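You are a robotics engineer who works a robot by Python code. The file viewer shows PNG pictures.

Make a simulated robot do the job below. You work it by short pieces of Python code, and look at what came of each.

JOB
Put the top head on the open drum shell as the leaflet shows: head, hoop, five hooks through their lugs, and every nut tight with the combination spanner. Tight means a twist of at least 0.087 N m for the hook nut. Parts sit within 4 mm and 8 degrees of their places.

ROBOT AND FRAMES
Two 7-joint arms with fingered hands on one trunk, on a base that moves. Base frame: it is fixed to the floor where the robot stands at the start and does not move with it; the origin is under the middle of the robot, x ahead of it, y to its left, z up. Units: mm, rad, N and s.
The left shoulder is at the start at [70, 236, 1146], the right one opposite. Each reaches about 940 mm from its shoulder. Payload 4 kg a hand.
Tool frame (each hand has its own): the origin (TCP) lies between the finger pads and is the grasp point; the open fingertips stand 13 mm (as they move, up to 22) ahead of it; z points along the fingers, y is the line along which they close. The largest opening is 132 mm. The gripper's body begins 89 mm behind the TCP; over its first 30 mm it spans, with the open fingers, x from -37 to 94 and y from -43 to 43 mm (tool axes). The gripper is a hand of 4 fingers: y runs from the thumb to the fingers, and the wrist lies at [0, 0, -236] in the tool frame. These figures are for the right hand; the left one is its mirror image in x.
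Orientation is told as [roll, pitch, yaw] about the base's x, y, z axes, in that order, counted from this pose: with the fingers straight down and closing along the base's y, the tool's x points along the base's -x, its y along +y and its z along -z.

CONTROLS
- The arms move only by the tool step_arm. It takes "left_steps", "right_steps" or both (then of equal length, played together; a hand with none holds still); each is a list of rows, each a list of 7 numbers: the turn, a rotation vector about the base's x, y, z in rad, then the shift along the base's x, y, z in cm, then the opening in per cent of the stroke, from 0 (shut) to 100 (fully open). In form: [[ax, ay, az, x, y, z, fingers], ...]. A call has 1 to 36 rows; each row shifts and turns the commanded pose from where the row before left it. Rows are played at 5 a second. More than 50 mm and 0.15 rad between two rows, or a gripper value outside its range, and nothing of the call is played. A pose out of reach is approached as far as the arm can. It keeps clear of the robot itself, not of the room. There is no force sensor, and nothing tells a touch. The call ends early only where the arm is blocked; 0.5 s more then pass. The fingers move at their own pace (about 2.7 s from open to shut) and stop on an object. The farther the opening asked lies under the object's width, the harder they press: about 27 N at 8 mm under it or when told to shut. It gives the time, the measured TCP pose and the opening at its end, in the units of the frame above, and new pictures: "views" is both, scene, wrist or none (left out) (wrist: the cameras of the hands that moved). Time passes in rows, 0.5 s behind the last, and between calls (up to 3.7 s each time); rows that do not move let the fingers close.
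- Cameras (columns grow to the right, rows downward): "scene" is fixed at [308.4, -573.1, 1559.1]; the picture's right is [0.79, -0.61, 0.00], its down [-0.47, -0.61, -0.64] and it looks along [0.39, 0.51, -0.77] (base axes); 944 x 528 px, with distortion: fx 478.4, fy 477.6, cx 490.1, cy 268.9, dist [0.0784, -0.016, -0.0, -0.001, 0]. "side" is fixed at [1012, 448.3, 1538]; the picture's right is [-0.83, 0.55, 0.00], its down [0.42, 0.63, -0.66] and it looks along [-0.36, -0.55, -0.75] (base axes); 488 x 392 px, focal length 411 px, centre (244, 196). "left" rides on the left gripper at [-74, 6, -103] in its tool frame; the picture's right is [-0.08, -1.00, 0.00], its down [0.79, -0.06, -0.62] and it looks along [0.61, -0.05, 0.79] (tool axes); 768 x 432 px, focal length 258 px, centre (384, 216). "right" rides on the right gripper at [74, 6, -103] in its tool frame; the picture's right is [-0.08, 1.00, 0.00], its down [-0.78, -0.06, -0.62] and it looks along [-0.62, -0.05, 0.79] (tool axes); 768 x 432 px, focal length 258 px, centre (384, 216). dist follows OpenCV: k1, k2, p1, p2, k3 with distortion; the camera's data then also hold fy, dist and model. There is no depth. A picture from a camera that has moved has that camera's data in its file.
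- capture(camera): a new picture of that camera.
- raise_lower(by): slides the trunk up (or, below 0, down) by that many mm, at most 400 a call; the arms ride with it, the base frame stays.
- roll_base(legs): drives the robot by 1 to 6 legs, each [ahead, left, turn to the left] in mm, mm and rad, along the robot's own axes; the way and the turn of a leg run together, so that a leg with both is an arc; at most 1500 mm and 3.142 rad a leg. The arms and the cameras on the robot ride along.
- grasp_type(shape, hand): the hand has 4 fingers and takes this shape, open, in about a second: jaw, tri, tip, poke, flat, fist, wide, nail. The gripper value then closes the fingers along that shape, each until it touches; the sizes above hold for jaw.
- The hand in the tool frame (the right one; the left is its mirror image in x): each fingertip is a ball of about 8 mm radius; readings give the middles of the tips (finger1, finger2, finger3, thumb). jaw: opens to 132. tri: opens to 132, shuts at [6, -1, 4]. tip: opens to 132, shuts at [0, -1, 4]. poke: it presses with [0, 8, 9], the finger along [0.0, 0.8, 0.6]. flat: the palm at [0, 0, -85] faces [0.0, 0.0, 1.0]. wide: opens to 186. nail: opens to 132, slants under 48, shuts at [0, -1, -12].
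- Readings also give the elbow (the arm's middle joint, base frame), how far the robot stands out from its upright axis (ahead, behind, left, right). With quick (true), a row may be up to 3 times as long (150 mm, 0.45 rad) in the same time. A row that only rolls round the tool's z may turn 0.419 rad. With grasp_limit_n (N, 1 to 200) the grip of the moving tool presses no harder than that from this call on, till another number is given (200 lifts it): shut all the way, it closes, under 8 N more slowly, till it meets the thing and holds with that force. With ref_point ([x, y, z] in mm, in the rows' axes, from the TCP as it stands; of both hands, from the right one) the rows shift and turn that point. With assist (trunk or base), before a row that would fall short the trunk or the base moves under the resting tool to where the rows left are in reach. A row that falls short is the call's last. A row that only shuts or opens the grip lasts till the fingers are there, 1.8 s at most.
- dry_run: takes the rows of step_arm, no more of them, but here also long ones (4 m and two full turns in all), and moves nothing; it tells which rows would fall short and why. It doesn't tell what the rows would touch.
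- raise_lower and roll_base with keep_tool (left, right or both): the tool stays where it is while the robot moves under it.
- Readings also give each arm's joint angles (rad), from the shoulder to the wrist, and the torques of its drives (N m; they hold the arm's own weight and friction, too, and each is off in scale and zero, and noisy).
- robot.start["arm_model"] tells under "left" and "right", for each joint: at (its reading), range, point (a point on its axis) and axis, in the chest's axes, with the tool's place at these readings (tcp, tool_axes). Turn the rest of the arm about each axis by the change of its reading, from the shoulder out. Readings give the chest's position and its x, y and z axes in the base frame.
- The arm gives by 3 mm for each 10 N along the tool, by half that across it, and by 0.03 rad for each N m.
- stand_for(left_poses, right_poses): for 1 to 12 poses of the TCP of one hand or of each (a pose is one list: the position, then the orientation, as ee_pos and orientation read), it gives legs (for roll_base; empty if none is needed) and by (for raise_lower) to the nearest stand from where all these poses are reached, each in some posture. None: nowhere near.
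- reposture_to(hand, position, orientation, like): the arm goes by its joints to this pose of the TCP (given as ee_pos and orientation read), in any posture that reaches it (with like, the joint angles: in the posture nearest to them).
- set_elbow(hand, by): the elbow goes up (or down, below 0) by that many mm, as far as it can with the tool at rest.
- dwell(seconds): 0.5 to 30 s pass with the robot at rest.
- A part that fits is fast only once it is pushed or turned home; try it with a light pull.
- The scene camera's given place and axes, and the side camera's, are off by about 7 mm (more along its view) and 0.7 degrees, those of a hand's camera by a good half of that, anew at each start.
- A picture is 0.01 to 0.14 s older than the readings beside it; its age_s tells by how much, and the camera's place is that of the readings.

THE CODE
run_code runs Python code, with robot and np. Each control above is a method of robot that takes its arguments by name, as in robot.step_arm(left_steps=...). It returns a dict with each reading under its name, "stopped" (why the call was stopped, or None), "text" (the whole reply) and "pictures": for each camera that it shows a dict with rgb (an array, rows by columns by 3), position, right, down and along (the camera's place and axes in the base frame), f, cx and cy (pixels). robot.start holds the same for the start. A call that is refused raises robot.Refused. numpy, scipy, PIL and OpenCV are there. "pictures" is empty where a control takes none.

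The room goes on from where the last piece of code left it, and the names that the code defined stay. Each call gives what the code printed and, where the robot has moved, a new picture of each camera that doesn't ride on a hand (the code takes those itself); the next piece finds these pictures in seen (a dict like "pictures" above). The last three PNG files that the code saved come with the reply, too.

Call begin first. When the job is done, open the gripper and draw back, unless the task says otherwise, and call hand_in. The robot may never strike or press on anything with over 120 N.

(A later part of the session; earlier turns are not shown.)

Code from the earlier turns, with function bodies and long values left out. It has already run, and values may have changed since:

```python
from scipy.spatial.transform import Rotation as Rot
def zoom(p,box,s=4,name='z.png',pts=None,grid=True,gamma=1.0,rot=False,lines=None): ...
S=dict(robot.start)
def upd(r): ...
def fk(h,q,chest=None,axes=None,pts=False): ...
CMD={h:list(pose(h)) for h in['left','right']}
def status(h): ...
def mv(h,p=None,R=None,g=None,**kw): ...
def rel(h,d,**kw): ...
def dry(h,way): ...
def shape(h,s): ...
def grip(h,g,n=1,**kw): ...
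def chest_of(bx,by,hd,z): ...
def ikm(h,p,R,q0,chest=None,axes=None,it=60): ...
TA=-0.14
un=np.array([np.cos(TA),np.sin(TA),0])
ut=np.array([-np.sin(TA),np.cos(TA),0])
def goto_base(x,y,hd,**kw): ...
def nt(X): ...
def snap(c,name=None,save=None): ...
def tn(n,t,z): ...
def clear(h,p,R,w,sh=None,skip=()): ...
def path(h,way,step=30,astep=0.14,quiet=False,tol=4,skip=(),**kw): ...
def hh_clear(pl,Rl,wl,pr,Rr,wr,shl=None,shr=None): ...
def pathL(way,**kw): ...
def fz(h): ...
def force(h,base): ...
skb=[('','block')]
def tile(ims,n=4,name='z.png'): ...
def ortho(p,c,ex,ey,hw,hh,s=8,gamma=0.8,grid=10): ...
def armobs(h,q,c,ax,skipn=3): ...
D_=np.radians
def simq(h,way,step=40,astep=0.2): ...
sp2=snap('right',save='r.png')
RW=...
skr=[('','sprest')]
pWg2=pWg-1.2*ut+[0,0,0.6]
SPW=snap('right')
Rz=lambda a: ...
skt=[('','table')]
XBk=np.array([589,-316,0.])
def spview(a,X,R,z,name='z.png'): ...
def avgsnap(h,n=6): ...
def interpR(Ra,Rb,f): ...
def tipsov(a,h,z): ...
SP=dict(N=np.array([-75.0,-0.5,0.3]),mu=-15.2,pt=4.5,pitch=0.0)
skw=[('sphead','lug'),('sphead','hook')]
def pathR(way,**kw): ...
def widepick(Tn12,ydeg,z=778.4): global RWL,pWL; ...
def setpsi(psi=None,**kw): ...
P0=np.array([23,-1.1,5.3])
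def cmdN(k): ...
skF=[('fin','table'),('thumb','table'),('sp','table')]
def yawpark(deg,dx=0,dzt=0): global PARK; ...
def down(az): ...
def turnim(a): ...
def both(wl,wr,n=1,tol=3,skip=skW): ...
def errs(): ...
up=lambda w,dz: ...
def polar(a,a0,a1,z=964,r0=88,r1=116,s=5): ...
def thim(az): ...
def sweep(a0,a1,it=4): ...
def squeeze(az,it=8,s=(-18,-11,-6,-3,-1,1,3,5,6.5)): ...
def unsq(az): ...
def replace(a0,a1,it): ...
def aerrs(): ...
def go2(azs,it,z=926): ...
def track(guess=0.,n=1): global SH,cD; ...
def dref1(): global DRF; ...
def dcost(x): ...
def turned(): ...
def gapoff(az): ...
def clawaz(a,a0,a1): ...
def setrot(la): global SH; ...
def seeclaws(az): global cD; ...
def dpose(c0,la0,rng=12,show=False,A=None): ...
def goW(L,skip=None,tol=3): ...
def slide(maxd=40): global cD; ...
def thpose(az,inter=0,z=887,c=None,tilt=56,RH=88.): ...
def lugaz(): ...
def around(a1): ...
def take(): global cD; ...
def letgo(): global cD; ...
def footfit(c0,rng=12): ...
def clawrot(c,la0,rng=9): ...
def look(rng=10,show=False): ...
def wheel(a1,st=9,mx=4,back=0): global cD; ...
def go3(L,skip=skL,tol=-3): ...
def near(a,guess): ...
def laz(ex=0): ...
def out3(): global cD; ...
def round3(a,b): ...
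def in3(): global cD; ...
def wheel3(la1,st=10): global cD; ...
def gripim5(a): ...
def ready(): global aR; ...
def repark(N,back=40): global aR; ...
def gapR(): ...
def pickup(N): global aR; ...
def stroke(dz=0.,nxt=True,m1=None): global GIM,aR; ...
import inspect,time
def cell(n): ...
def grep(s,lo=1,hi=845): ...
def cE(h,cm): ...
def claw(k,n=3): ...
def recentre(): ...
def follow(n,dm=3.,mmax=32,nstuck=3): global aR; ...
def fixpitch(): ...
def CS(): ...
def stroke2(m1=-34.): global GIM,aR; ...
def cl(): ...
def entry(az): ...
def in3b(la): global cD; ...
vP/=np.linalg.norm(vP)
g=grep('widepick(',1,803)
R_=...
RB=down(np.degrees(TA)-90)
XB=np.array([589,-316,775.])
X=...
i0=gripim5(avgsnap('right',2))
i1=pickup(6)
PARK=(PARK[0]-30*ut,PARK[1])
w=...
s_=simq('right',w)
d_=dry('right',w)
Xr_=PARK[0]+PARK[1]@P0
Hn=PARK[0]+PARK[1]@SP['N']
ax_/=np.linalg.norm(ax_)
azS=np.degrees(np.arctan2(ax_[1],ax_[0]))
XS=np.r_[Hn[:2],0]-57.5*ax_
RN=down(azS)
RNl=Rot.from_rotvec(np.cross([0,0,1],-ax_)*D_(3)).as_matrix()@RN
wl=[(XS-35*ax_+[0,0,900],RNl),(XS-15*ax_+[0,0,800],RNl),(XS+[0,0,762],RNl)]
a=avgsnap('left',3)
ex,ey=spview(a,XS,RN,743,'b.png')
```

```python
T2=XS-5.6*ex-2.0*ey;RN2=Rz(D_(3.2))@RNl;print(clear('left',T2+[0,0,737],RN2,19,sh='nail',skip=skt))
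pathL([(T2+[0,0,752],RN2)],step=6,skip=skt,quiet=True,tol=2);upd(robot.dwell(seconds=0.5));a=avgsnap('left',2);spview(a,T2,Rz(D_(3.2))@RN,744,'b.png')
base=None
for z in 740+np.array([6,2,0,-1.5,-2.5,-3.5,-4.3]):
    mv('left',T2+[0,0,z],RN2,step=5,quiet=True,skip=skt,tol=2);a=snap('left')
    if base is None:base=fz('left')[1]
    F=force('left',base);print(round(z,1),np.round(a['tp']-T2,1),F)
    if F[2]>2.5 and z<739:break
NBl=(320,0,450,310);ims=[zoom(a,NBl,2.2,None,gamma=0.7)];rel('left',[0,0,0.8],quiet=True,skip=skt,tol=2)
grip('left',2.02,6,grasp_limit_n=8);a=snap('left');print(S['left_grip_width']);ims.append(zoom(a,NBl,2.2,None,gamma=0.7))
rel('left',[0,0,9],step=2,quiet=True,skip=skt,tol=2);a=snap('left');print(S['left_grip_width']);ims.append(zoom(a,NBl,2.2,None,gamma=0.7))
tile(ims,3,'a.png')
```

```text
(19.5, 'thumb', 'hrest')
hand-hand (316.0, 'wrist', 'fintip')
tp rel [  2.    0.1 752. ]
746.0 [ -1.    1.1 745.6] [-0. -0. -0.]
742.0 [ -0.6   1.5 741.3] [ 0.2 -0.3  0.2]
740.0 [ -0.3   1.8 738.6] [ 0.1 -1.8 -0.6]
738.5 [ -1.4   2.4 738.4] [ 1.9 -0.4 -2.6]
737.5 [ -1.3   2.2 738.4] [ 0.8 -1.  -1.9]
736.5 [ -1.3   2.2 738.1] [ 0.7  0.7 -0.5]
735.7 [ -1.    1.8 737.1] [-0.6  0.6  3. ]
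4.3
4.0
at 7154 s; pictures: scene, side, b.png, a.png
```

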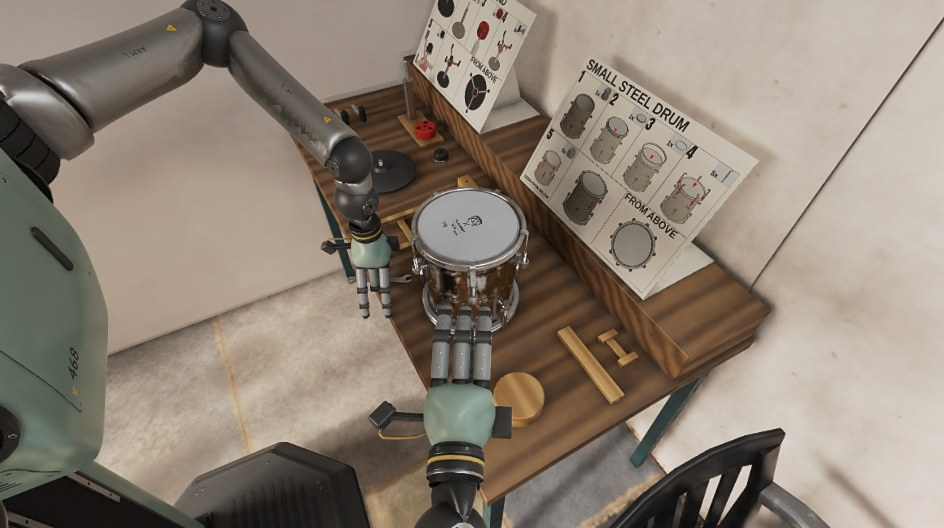

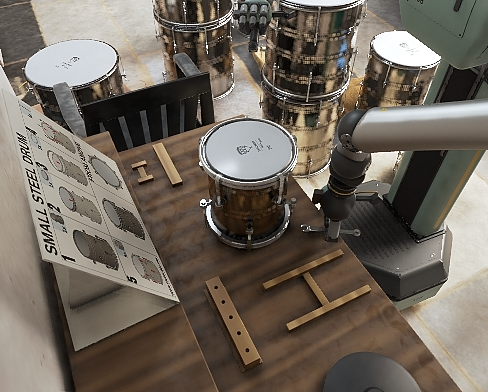

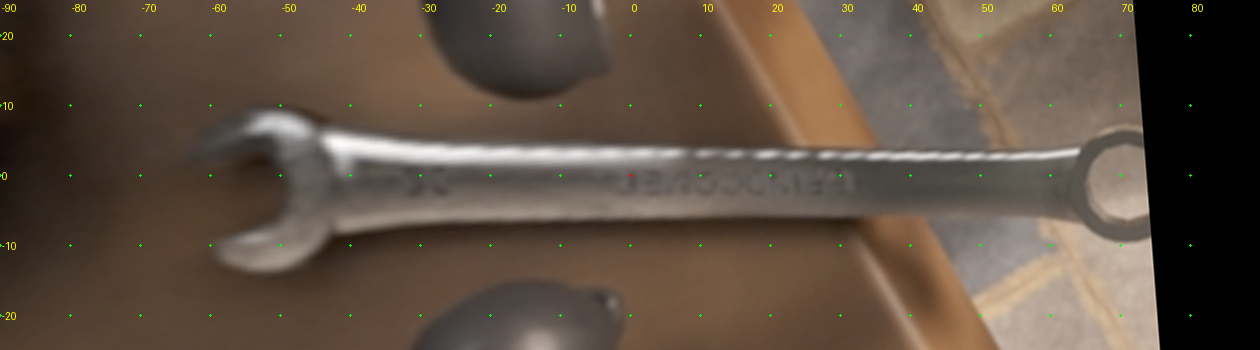

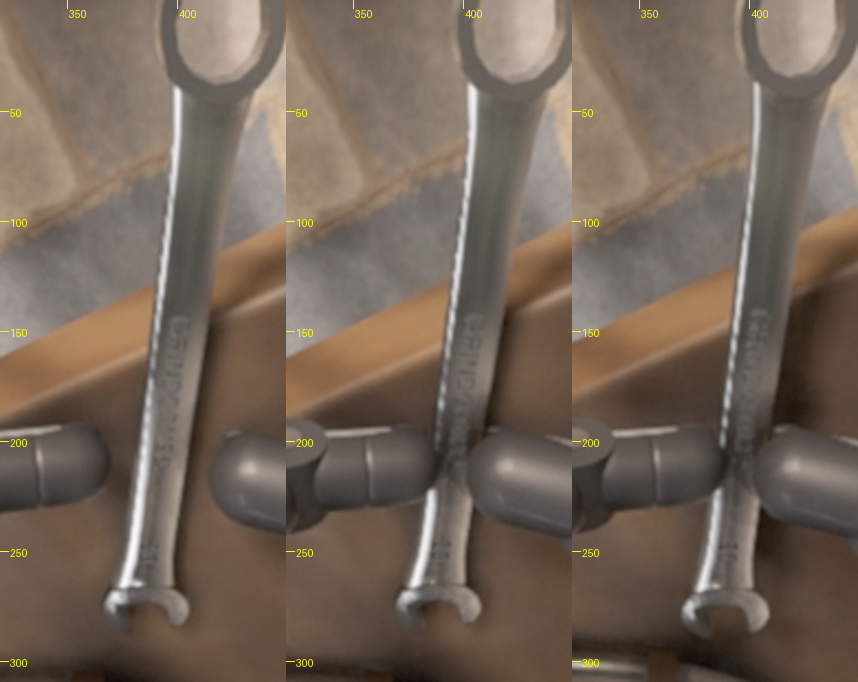

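```python
RB=down(np.degrees(TA)-90);RBl=Rot.from_rotvec(np.cross([0,0,1],ut)*D_(3)).as_matrix()@RB
wl=[(T2+[0,0,790]+10*un,RN2),(T2+[0,0,900]+10*un,RN2),(T2+[0,0,1005]+20*un,RN2),(np.array([640,-60,1005.]),RN2)];d_=dry('left',wl);print(d_[:40],simq('left',wl),np.round(-RBl[:,2],2),np.round(-RN2[:,2]@ex,2));assert d_.startswith('every')
pathL(wl,step=14,quiet=True,skip=skt);a=snap('left');print(S['left_grip_width']);zoom(a,NBl,2.2,'a.png',gamma=0.7)
q=np.array(S['right_joint angles']);b0=np.array(S['robot x, y, heading']);b1=np.array([150,-140,-0.14]);print(S['right_elbow'])
for f in(0,0.33,0.66,1):c,ax=chest_of(*(b0+(b1-b0)*f),1200);print(f,armobs('right',q,c,ax),np.round(fk('right',q,c,ax,True)[0]))
c,ax=chest_of(*b1,1200);print(ikm('left',*CMD['left'][:2],np.array(S['left_joint angles']),c,ax))
for X in([500,-520,1080],[540,-560,1120],[600,-560,1100]):
    for nm,R_ in(('P',PARK[1]),('W',RW)):q2,mg,j=ikm('right',np.array(X,float),R_,q,c,ax,it=80);print(X,nm,round(mg,2),j,armobs('right',q2,c,ax),clear('right',np.array(X,float),R_,30),hh_clear(XB,RBl,4,np.array(X,float),R_,30,'nail','jaw'))
```

```text
every row is in reach
left fingertips at ((0.26, 5, 7), (39, 'hoop', 24), array([ 2.16,  0.26, -2.22,  1.43, -1.14,  0.59,  0.68])) [0.01 0.05 1.  ] 0.05
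hand-hand (156.4, 'sparetip', 'thumbtip')
3.7
[25.8, -639.4, 1113.3]
0 (92, 'stack', 6) [ 492. -302. 1066.]
0.33 (96, 'stack', 6) [ 542. -321. 1066.]
0.66 (110, 'stack', 6) [ 591. -339. 1066.]
1 (137, 'stack', 6) [ 642. -357. 1066.]
(array([ 2.302,  0.56 , -2.131,  2.065, -1.13 ,  0.432,  0.926]), np.float64(0.33572769709044104), 5)
[500, -520, 1080] P 0.37 4 (177, 'stack', 13) (192.5, 'thumb', 'chair') (171.1, 'wrist', 'thumbtip')
[500, -520, 1080] W 0.25 4 (320, 'stack', 0) (242.1, 'thumbtip', 'chair') (133.8, 'wrist', 'fin')
[540, -560, 1120] P 0.48 5 (208, 'chair', 13) (231.7, 'thumb', 'chair') (201.8, 'wrist', 'thumbtip')
[540, -560, 1120] W 0.0 5 (320, 'stack', 0) (281.2, 'thumbtip', 'chair') (175.6, 'wrist', 'fin')
[600, -560, 1100] P 0.64 4 (190, 'chair', 13) (201.9, 'wrist', 'chair') (194.1, 'wrist', 'fintip')
[600, -560, 1100] W 0.08 5 (320, 'stack', 0) (261.2, 'thumbtip', 'chair') (164.2, 'wrist', 'fin')
at 7161 s; pictures: scene, side, a.png
```

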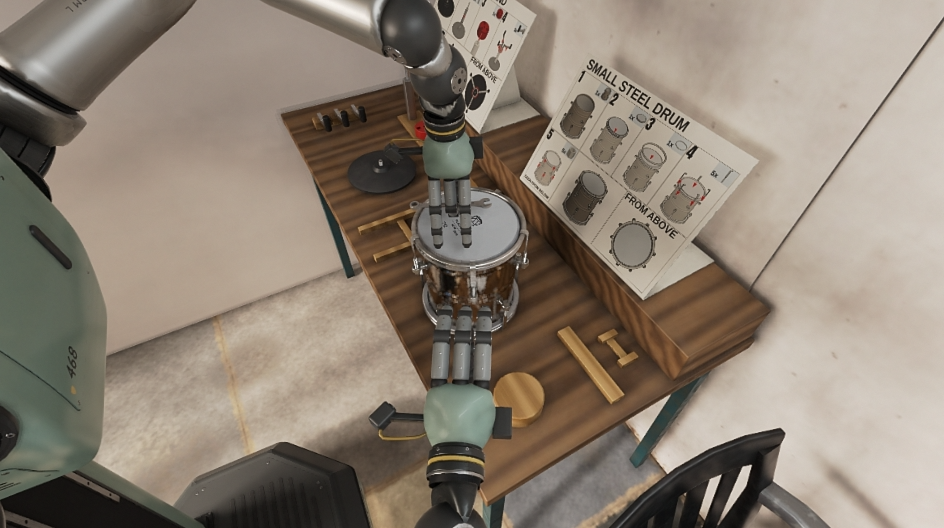

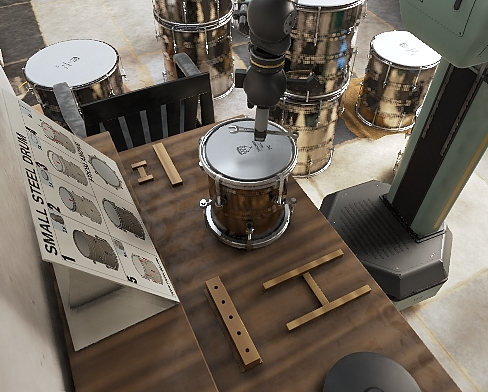

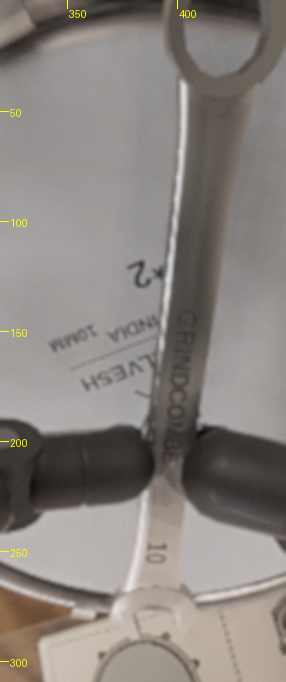

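```python
goto_base(150,-140,-0.14,keep_tool='left');print(status('right'),S['left_grip_width'])
w=[(np.array([600,-560,1100.]),PARK[1])];d_=dry('right',w);print(d_[:40],simq('right',w));assert d_.startswith('every');pathR(w,step=40,quiet=True)
XB=np.array([589,-316,0.]);wl=[(np.array([620,-190,1010.]),interpR(RN2,RBl,0.6)),(XB+[0,-5,1000],RBl),(XB+[0,0,800],RBl)];d_=dry('left',wl+[(XB+[0,0,772],RBl)]);print(d_[:60],simq('left',wl));assert d_.startswith('every')
pathL(wl,step=18,astep=0.08,quiet=True,skip=skb);upd(robot.dwell(seconds=0.5));a=avgsnap('left',2);print(S['left_grip_width'],status('left'))
ortho(a,XB+[0,0,774.8],ut,-un,90,55,s=5,grid=10).save('a.png');zoom(a,NBl,2.2,'b.png',gamma=0.7)
```

```text
base None [149.5, -140.3, -0.143] [[640.0, -58.7, 1005.2], [643.5, -358.2, 1060.9]]
right p=[ 643.5 -358.2 1060.9] o=[ 1.659 -0.003 -0.62 ] w=32.9 err=[0. 0. 0.] aerr=[0. 0. 0.] q=[ 0.34  1.33 -0.73  2.15  0.11  0.43  1.17] 3.7
every row is in reach
right fingertips a ((0.39, 4, 0), (146, 'stack', 6), array([ 0.2 ,  1.74, -0.84,  1.86,  0.77,  0.83,  1.66]))
every row is in reach
left fingertips at the last pose, as n ((0.25, 2, 12), (95, 'block', 24), array([ 1.75, -0.15, -2.08,  1.5 , -0.99,  0.2 ,  0.11]))
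hand-hand (145.4, 'box', 'fintip')
4.0 left p=[ 589.9 -316.3  797.7] o=[-0.001  0.05   1.434] w=4.0 err=[ 0.9 -0.3 -2.3] aerr=[ 0.002 -0.001  0.003] q=[ 1.8  -0.18 -2.15  1.54 -0.9   0.24  0.18]
at 7175 s; pictures: scene, side, a.png, b.png
```

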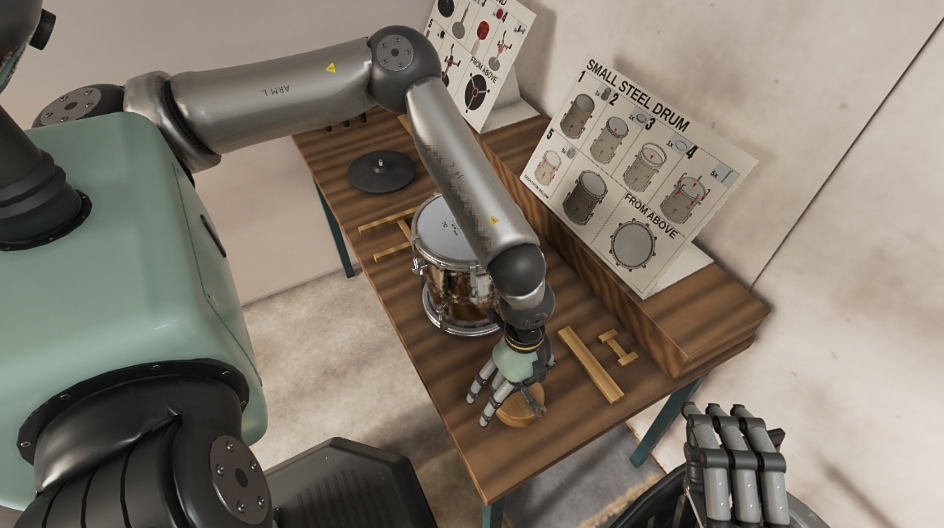

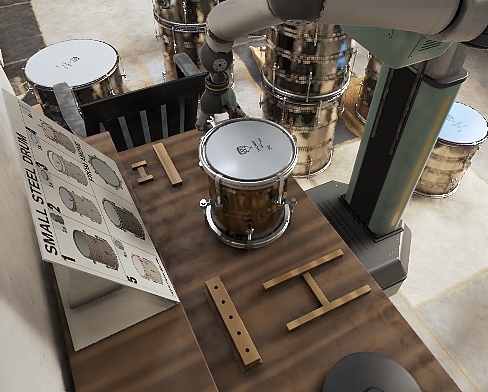

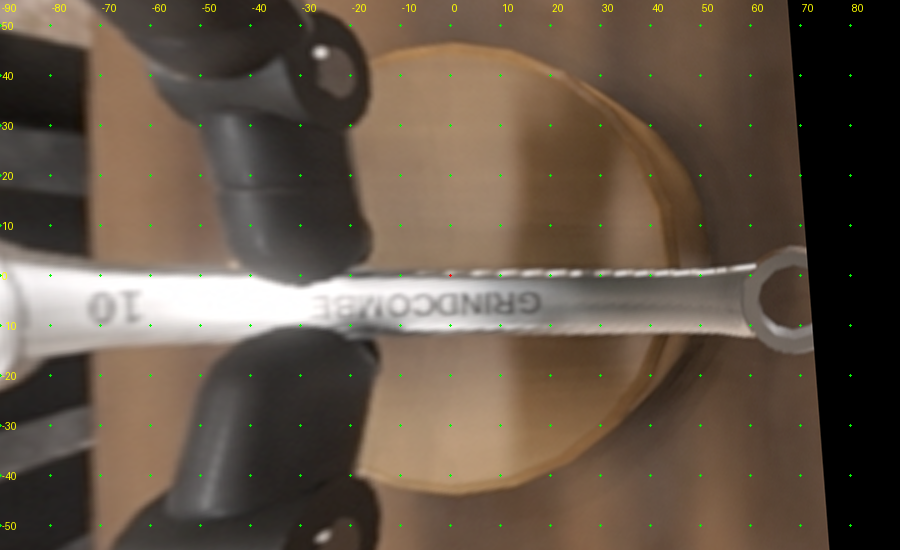

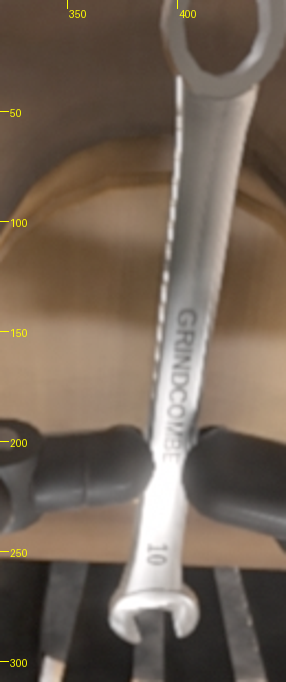

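```python
XB2=XB-1.5*un-2*ut;base=None
for z in(783,779,777,775.5,774.3):
    path('left',[(XB2+[0,0,z],RBl)],step=5,quiet=True,skip=skb,tol=0);a=snap('left')
    if base is None:base=fz('left')[1]
    F=force('left',base);print(z,np.round(a['tp']-CMD['left'][0],1),F)
    if F[2]>3 and z<778:break
grip('left',8,2,grasp_limit_n=5);grip('left',16,2);pathL([(XB2+[0,0,800],RBl),(XB2+[0,0,830]-25*ut,RBl)],step=8,quiet=True,skip=skb);upd(robot.dwell(seconds=0.5));a=avgsnap('left',3)
ortho(a,XB+[0,0,778],ut,-un,90,30,s=7,grid=10).save('a.png');print(np.round(a['tp']-CMD['left'][0],1))
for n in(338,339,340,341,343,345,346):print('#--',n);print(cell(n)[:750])
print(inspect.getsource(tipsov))
```

```text
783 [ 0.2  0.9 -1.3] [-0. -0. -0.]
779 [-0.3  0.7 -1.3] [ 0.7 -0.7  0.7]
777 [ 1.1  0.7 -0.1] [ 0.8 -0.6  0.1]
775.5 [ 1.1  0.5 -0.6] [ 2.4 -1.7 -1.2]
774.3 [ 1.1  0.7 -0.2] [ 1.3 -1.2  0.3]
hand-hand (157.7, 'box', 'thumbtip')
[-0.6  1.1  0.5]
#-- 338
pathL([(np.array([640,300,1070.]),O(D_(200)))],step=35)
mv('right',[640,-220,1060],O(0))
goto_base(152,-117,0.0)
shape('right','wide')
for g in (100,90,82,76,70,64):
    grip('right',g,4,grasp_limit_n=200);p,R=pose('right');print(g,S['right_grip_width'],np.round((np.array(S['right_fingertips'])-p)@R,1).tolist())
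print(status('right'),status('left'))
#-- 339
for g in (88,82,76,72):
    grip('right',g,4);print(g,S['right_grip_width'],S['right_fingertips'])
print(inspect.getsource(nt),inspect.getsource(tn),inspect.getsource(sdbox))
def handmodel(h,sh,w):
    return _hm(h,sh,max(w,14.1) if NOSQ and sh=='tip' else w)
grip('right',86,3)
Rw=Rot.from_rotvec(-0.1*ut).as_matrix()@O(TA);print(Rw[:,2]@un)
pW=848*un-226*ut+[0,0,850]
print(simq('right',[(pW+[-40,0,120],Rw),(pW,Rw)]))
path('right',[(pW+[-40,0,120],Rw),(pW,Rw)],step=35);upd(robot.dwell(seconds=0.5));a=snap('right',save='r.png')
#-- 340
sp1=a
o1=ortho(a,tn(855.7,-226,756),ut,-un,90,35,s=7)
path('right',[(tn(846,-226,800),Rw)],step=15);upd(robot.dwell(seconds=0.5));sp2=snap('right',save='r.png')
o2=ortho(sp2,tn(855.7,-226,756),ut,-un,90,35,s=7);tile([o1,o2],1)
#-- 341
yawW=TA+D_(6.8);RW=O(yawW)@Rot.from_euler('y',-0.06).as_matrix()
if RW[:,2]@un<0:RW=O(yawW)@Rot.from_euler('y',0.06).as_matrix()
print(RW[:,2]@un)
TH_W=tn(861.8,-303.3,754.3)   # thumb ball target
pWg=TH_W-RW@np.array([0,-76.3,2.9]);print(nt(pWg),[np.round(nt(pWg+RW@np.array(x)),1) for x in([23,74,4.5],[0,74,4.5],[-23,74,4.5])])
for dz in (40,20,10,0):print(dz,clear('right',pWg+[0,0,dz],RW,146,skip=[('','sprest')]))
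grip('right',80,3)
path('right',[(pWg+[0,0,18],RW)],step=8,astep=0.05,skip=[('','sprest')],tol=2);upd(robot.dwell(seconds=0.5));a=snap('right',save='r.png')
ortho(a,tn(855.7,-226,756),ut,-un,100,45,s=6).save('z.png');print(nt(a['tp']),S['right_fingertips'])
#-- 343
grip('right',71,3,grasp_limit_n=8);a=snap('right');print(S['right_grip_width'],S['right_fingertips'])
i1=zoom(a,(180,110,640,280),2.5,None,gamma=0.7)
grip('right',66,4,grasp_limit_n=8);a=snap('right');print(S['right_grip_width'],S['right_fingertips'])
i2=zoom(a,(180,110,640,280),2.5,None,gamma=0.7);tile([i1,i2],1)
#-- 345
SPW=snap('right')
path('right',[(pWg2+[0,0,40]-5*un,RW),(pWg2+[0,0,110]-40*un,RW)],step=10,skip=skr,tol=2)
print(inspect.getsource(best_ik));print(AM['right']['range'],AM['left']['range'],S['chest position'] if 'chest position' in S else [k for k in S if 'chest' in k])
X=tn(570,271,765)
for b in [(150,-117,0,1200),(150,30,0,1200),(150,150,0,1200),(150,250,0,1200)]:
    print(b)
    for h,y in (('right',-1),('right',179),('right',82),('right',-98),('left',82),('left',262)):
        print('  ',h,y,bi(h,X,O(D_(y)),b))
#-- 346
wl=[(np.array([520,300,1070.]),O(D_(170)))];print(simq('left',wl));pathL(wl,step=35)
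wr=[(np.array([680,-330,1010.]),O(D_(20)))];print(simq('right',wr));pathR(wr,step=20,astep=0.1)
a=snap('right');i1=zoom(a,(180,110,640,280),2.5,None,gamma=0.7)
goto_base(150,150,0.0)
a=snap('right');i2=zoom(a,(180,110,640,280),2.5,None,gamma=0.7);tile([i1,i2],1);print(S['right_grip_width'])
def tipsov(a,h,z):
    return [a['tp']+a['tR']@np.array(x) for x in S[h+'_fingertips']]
at 7183 s; pictures: scene, side, a.png
```

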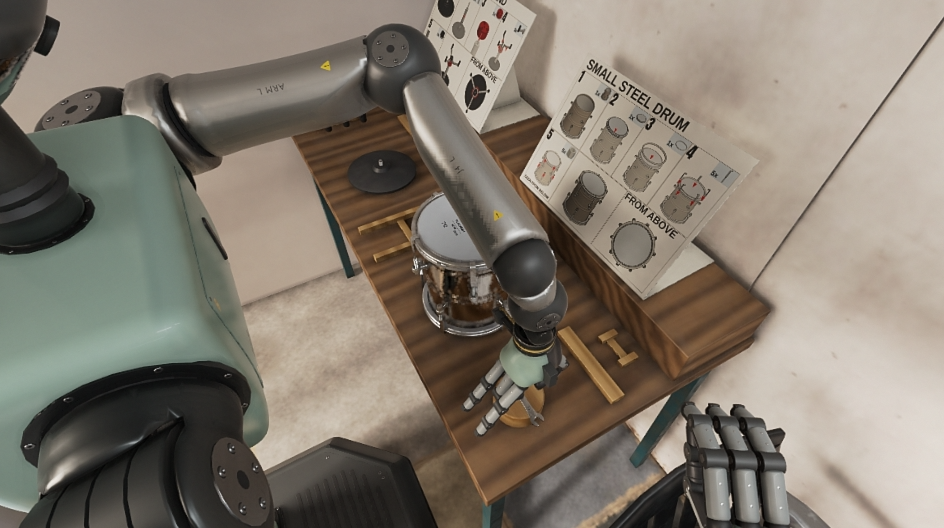

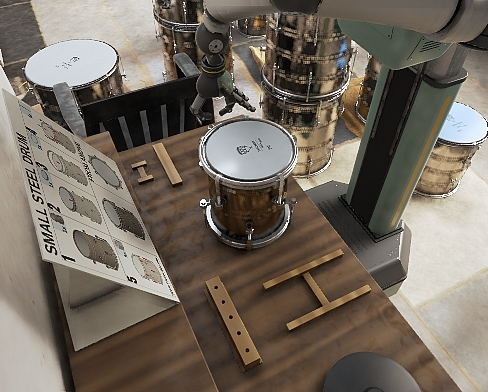

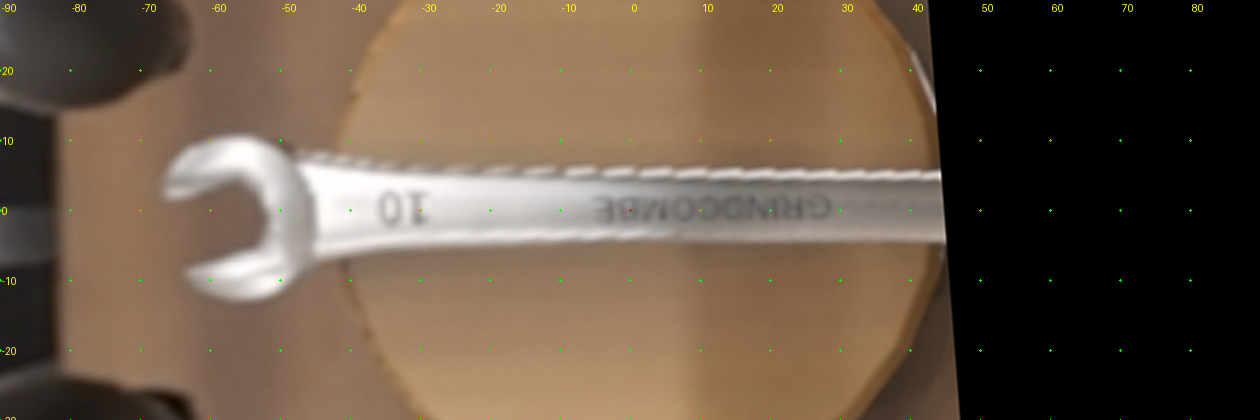

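```python
wl=[(XB2+[0,0,1030],RBl),(np.array([620,-150,1060.]),interpR(RN2,RBl,0.6)),(np.array([600,120,1080.]),RN2)];d_=dry('left',wl);print(d_[:40],simq('left',wl));assert d_.startswith('every');pathL(wl,step=40,quiet=True,skip=skb)
nB,tB=XB@un,XB@ut;dX=(nB-0.8-855.7)*un+(tB-57.6+287.5)*ut+[0,0,21.0];pB=pWg2+dX
w=[(np.array([600,-430,1060.]),interpR(PARK[1],RW,0.5)),(pB+[0,0,200],RW)];d_=dry('right',w+[(pB,RW),(pB+[0,0,90],RW),(pWg2+[0,0,110]-40*un,RW),(pWg2,RW)]);print(d_[:100],simq('right',w));assert d_.startswith('every')
pathR(w,step=40,quiet=True);shape('right','wide');grip('right',80,4,grasp_limit_n=200);print(S['right_grip_width'],S['right_fingertips'])
pathR([(pB+[0,0,60],RW),(pB+[0,0,18],RW)],step=20,quiet=True,skip=skb,tol=2);upd(robot.dwell(seconds=0.5));a=avgsnap('right',3);print(status('right'))
ortho(a,XB+[0,0,777.5],ut,-un,100,36,s=6,grid=10).save('a.png');print([np.round([(x-XB)@ut,-(x-XB)@un,x[2]],1) for x in tipsov(a,'right',0)])
```

```text
every row is in reach
left fingertips at ((0.04, 5, 17), (121, 'hook1', 24), array([ 2.78,  1.  , -2.39,  2.19, -1.43,  0.58,  0.48]))
hand-hand (140.0, 'box', 'fintip')
every row is in reach
right fingertips at the last pose, as now bent (base frame): [[790.0, -320.0,  ((-0.08, 2, 9), (152, 'hook1', 24), array([-0.99,  2.65,  1.17,  2.09, -1.22,  0.33,  1.45]))
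145.9 [[23.3, 83.2, 0.3], [0.5, 82.8, 0.8], [-23.0, 82.5, 0.2], [-0.9, -83.5, -1.5]]
right p=[ 584.1 -314.   798.1] o=[ 0.    -0.058 -0.024] w=145.9 err=[-1.2  0.3  1.3] aerr=[ 0.     0.002 -0.003] q=[ 1.79  0.42 -2.15  2.   -1.04 -0.07  1.4 ]
[array([ 81.5,  37.4, 796.5]), array([ 83.8,  14.8, 797.3]), array([ 86.2,  -8.5, 799.3]), array([-81.3,  -5.6, 799.8])]
at 7201 s; pictures: scene, side, a.png
```

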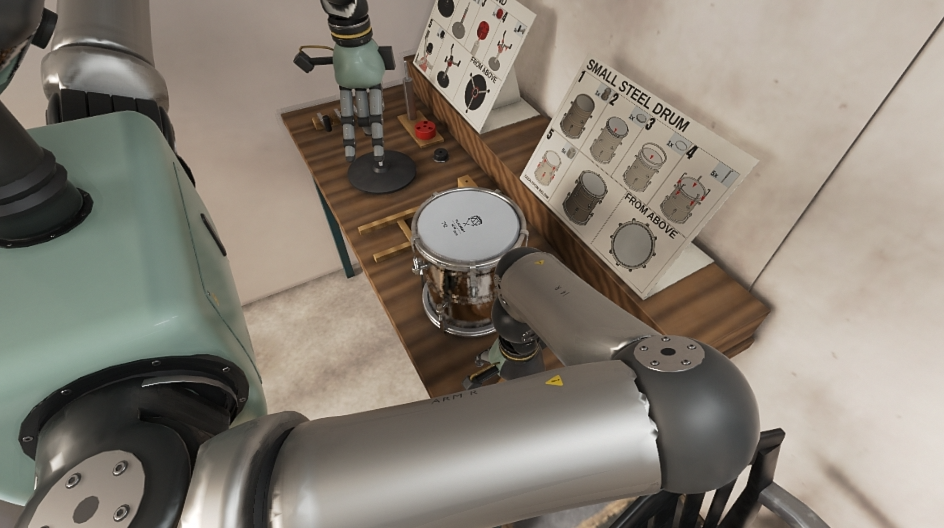

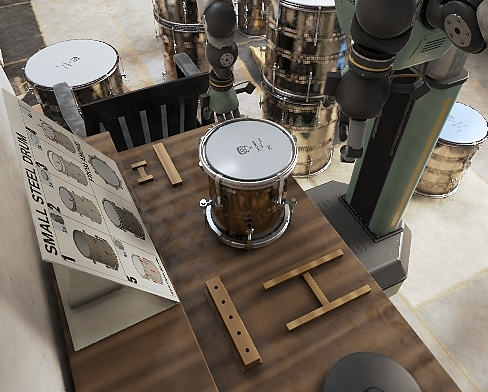

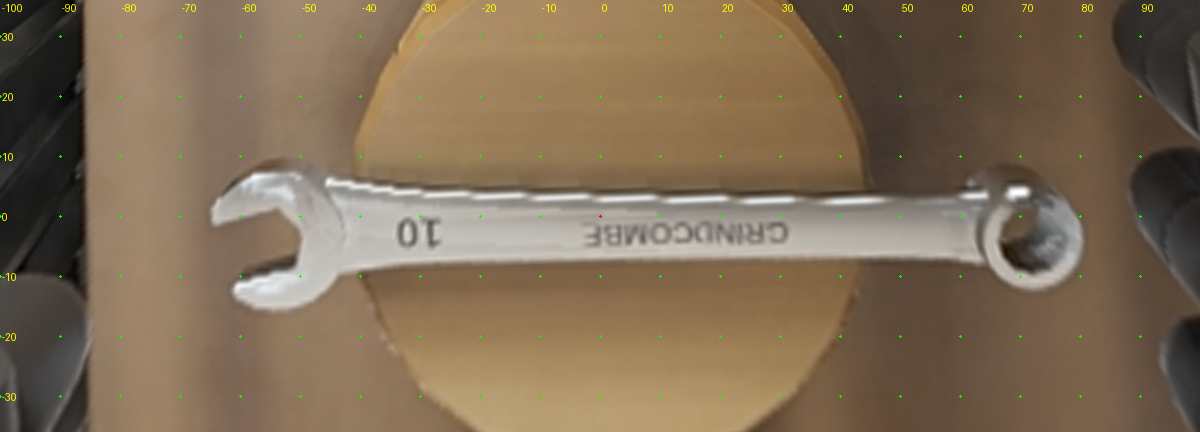

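```python
pB=pB+3*un+4*ut+[0,0,-0.6];WB=(180,110,640,280)
pathR([(pB+[0,0,14],RW),(pB+[0,0,6],RW),(pB,RW)],step=4,skip=skb,tol=2,quiet=True);upd(robot.dwell(seconds=0.5));a=snap('right');print([np.round([(x-XB)@ut,-(x-XB)@un,x[2]],1) for x in tipsov(a,'right',0)]);ims=[zoom(a,WB,2.2,None,gamma=0.7)]
for g_,n_ in((75,3),(71,3),(66,4)):grip('right',g_,n_,grasp_limit_n=8);print(S['right_grip_width'],S['right_fingertips'])
a=snap('right');ims.append(zoom(a,WB,2.2,None,gamma=0.7))
pathR([(pB+[0,0,4],RW),(pB+[0,0,12],RW)],step=3,skip=skb,tol=2,quiet=True);a=snap('right');print(S['right_grip_width'],S['right_fingertips']);ims.append(zoom(a,WB,2.2,None,gamma=0.7));tile(ims,1,'a.png');zoom(SPW,WB,2.2,'b.png',gamma=0.7)
```

```text
[array([ 85.4,  33.8, 776.8]), array([ 87.6,  11.1, 777.6]), array([ 90. , -12.2, 779.5]), array([-77.4,  -9.3, 780.1])]
134.4 [[22.9, 76.7, 3.5], [0.8, 77.1, 3.0], [-23.2, 76.9, 4.9], [0.4, -77.9, 2.3]]
129.4 [[23.0, 70.0, 6.3], [-0.2, 75.1, 5.1], [-22.6, 68.9, 4.9], [-0.1, -75.3, 2.9]]
129.4 [[23.0, 66.9, 6.4], [0.5, 75.0, 4.9], [-22.8, 65.2, 7.0], [-0.1, -73.6, 3.2]]
129.0 [[23.0, 66.9, 6.4], [-0.2, 76.2, 4.6], [-22.8, 65.2, 7.0], [-0.6, -73.0, 4.5]]
at 7208 s; pictures: scene, side, a.png, b.png
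```

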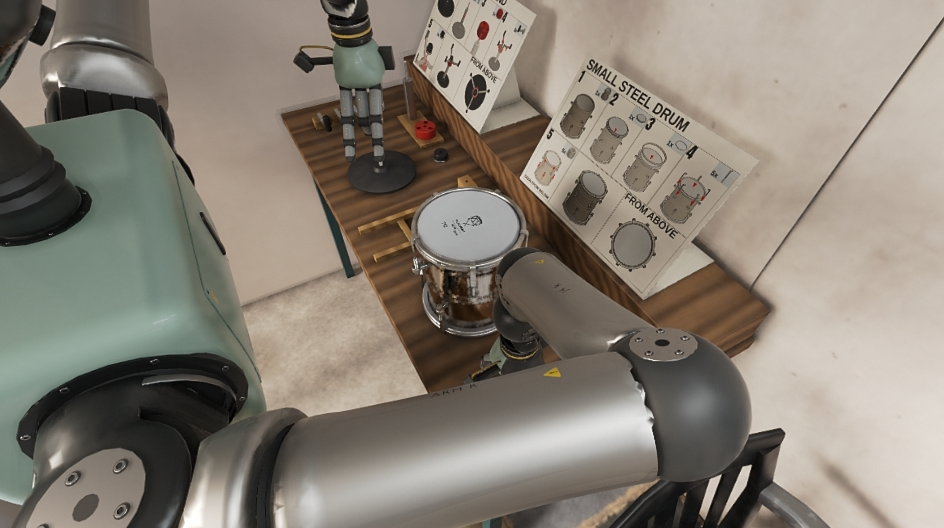

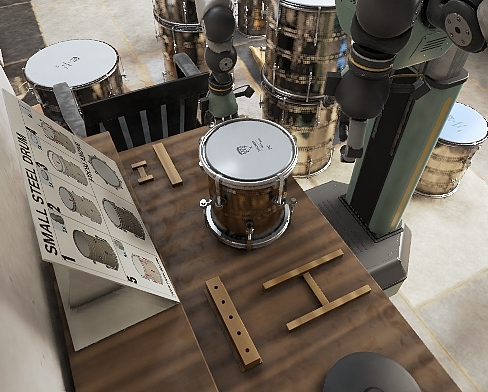

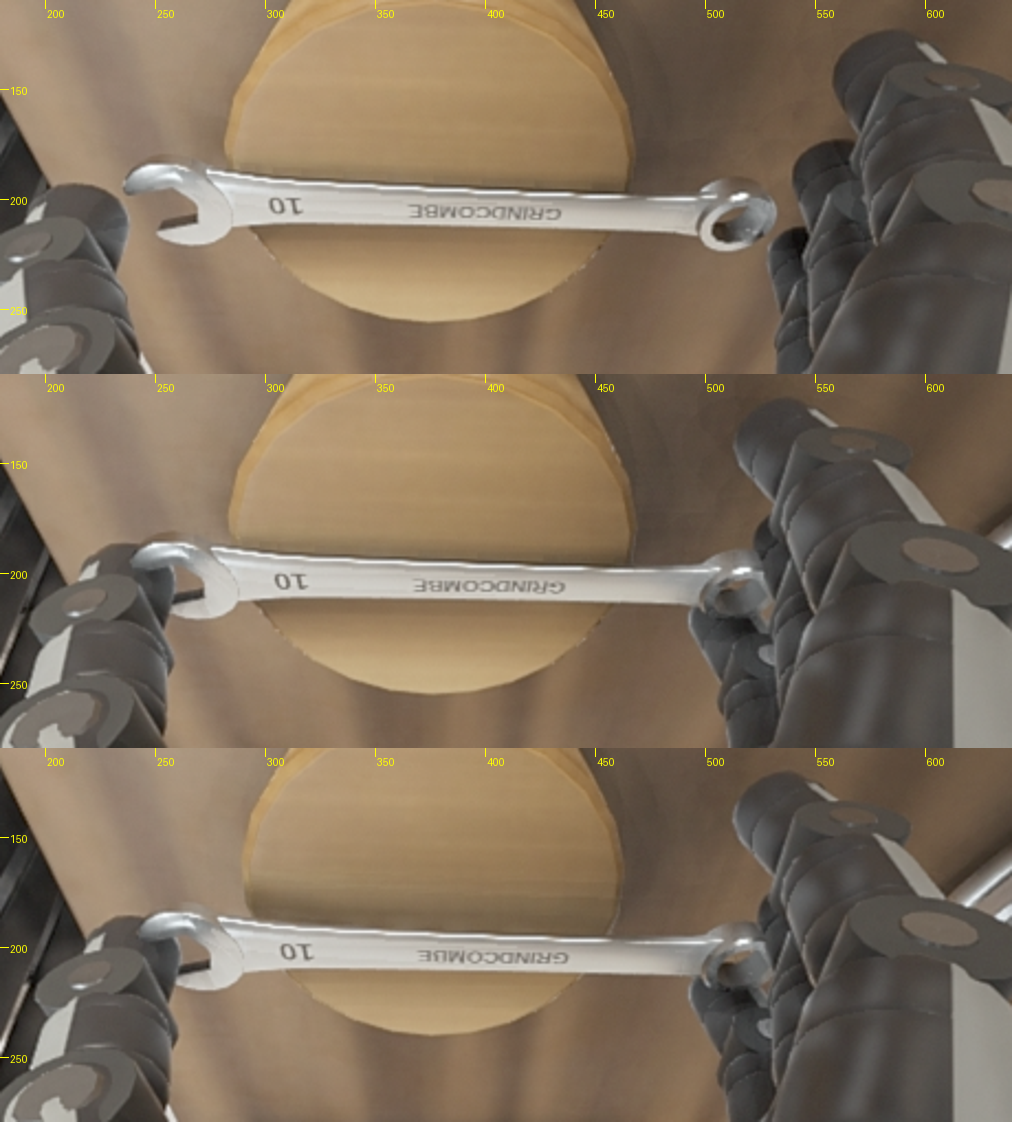

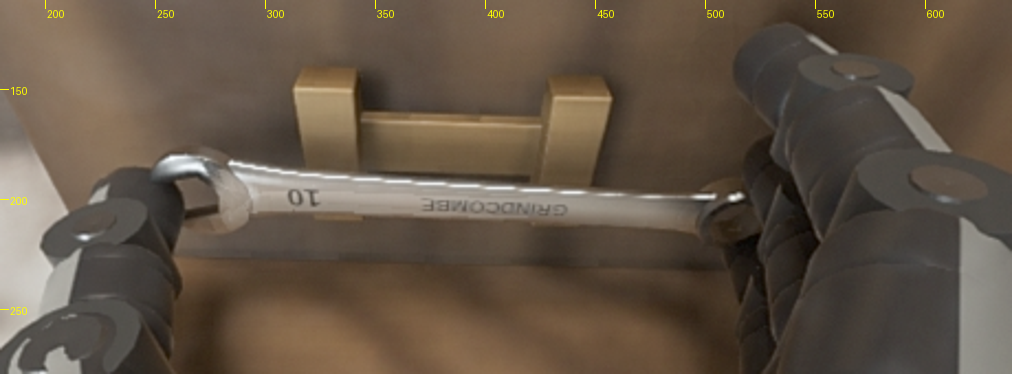

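```python
w=[(pB+[0,0,42],RW),(pWg2+[0,0,62]-25*un,RW),(pWg2+[0,0,35]-4*un,RW),(pWg2+[0,0,15]-2*un,RW)];d_=dry('right',w+[(pWg2,RW)]);print(d_[:40],simq('right',w),[clear('right',*p,129,skip=skr) for p in w]);assert d_.startswith('every')
pathR(w[:1],step=5,quiet=True,skip=skr+skb,tol=2);pathR(w[1:2],step=10,quiet=True,skip=skr+skb,tol=2);pathR(w[2:],step=5,quiet=True,skip=skr,tol=2);upd(robot.dwell(seconds=0.5));a=avgsnap('right',2);print(S['right_grip_width'],status('right'),nt(a['tp']),nt(SPW['tp']))
tile([zoom(a,WB,2.2,None,gamma=0.7),zoom(SPW,WB,2.2,None,gamma=0.7)],1,'a.png')
```

```text
every row is in reach
right fingertips a ((0.36, 3, 7), (21, 'shelf', 24), array([ 1.58,  0.05, -2.19,  0.81, -1.05,  0.37,  0.75])) [(37.7, 'thumbtip', 'block'), (35.3, 'findist', 'shelf'), (13.7, 'fin', 'shelf'), (11.0, 'fin', 'shelf')]
128.9 right p=[ 811.1 -345.   772.7] o=[-0.006 -0.062 -0.022] w=128.9 err=[ 0.8  0.2 -0.1] aerr=[-0.006 -0.002 -0.001] q=[ 1.6   0.07 -2.22  0.87 -1.02  0.37  0.8 ] [ 850.784 -228.457  773.855] [ 851.22  -227.241  773.24 ]
at 7218 s; pictures: scene, side, a.png
```

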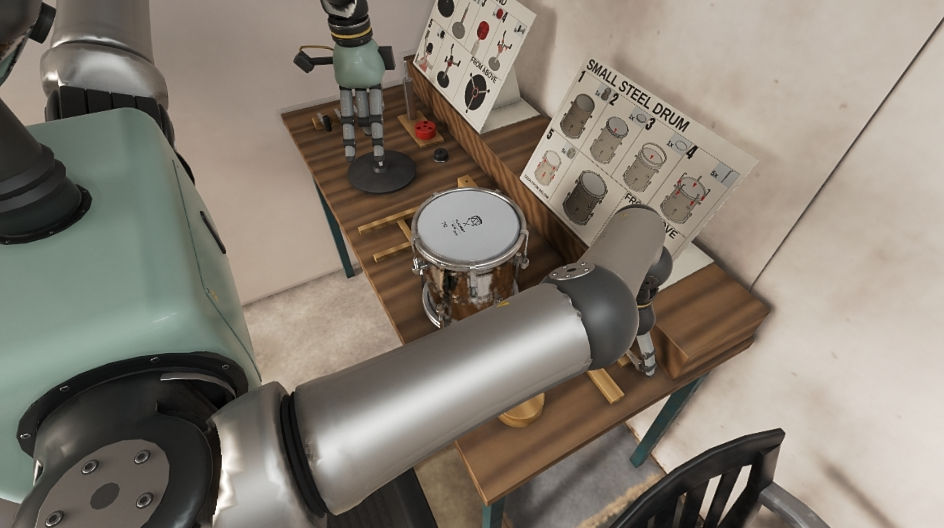

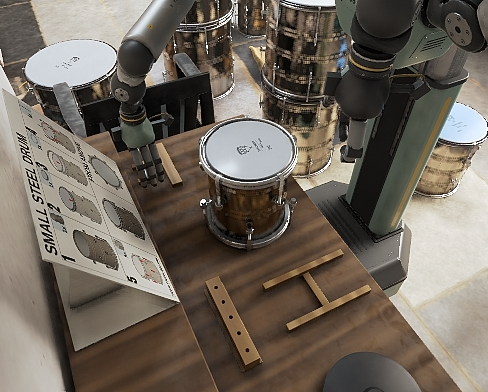

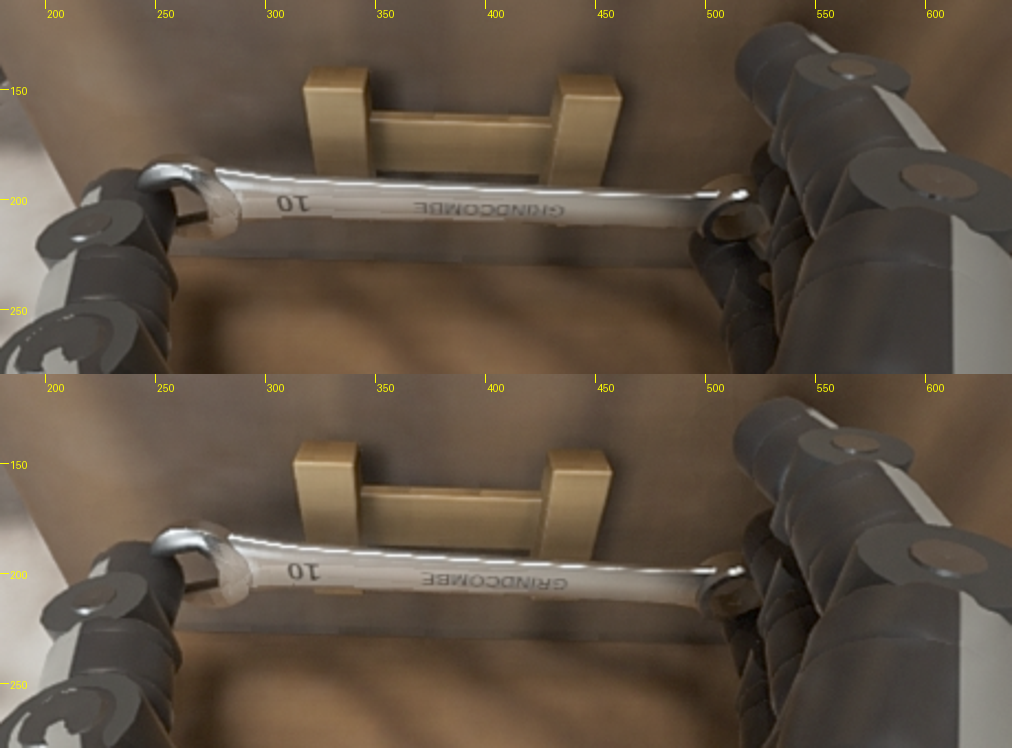

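```python
pE=pWg2+3*ut-2.5*un;pathR([(pE+[0,0,8],RW),(pE+[0,0,2],RW)],step=3,quiet=True,skip=skr,tol=1);pathR([(pE+[0,0,-0.8],RW)],step=1.5,quiet=True,skip=skr,tol=1);a=snap('right');ims=[zoom(a,WB,2.2,None,gamma=0.7)]
for g_ in(72,76,81):grip('right',g_,2,grasp_limit_n=8)
a=snap('right');print(S['right_grip_width'],S['right_fingertips']);ims.append(zoom(a,WB,2.2,None,gamma=0.7))
pathR([(pE+[0,0,8],RW),(pE+[0,0,25],RW)],step=4,quiet=True,skip=skr,tol=1);upd(robot.dwell(seconds=0.5));a=avgsnap('right',2);ims.append(zoom(a,WB,2.2,None,gamma=0.7));tile(ims,1,'a.png')
tile([ortho(x_,tn(855.7,-226,756),ut,-un,90,30,s=6) for x_ in(a,sp2)],1,'b.png')
```

```text
149.9 [[23.0, 82.7, -0.5], [0.0, 82.7, 0.4], [-22.8, 82.9, 0.5], [0.5, -85.1, -1.2]]
at 7226 s; pictures: scene, side, a.png, b.png
```

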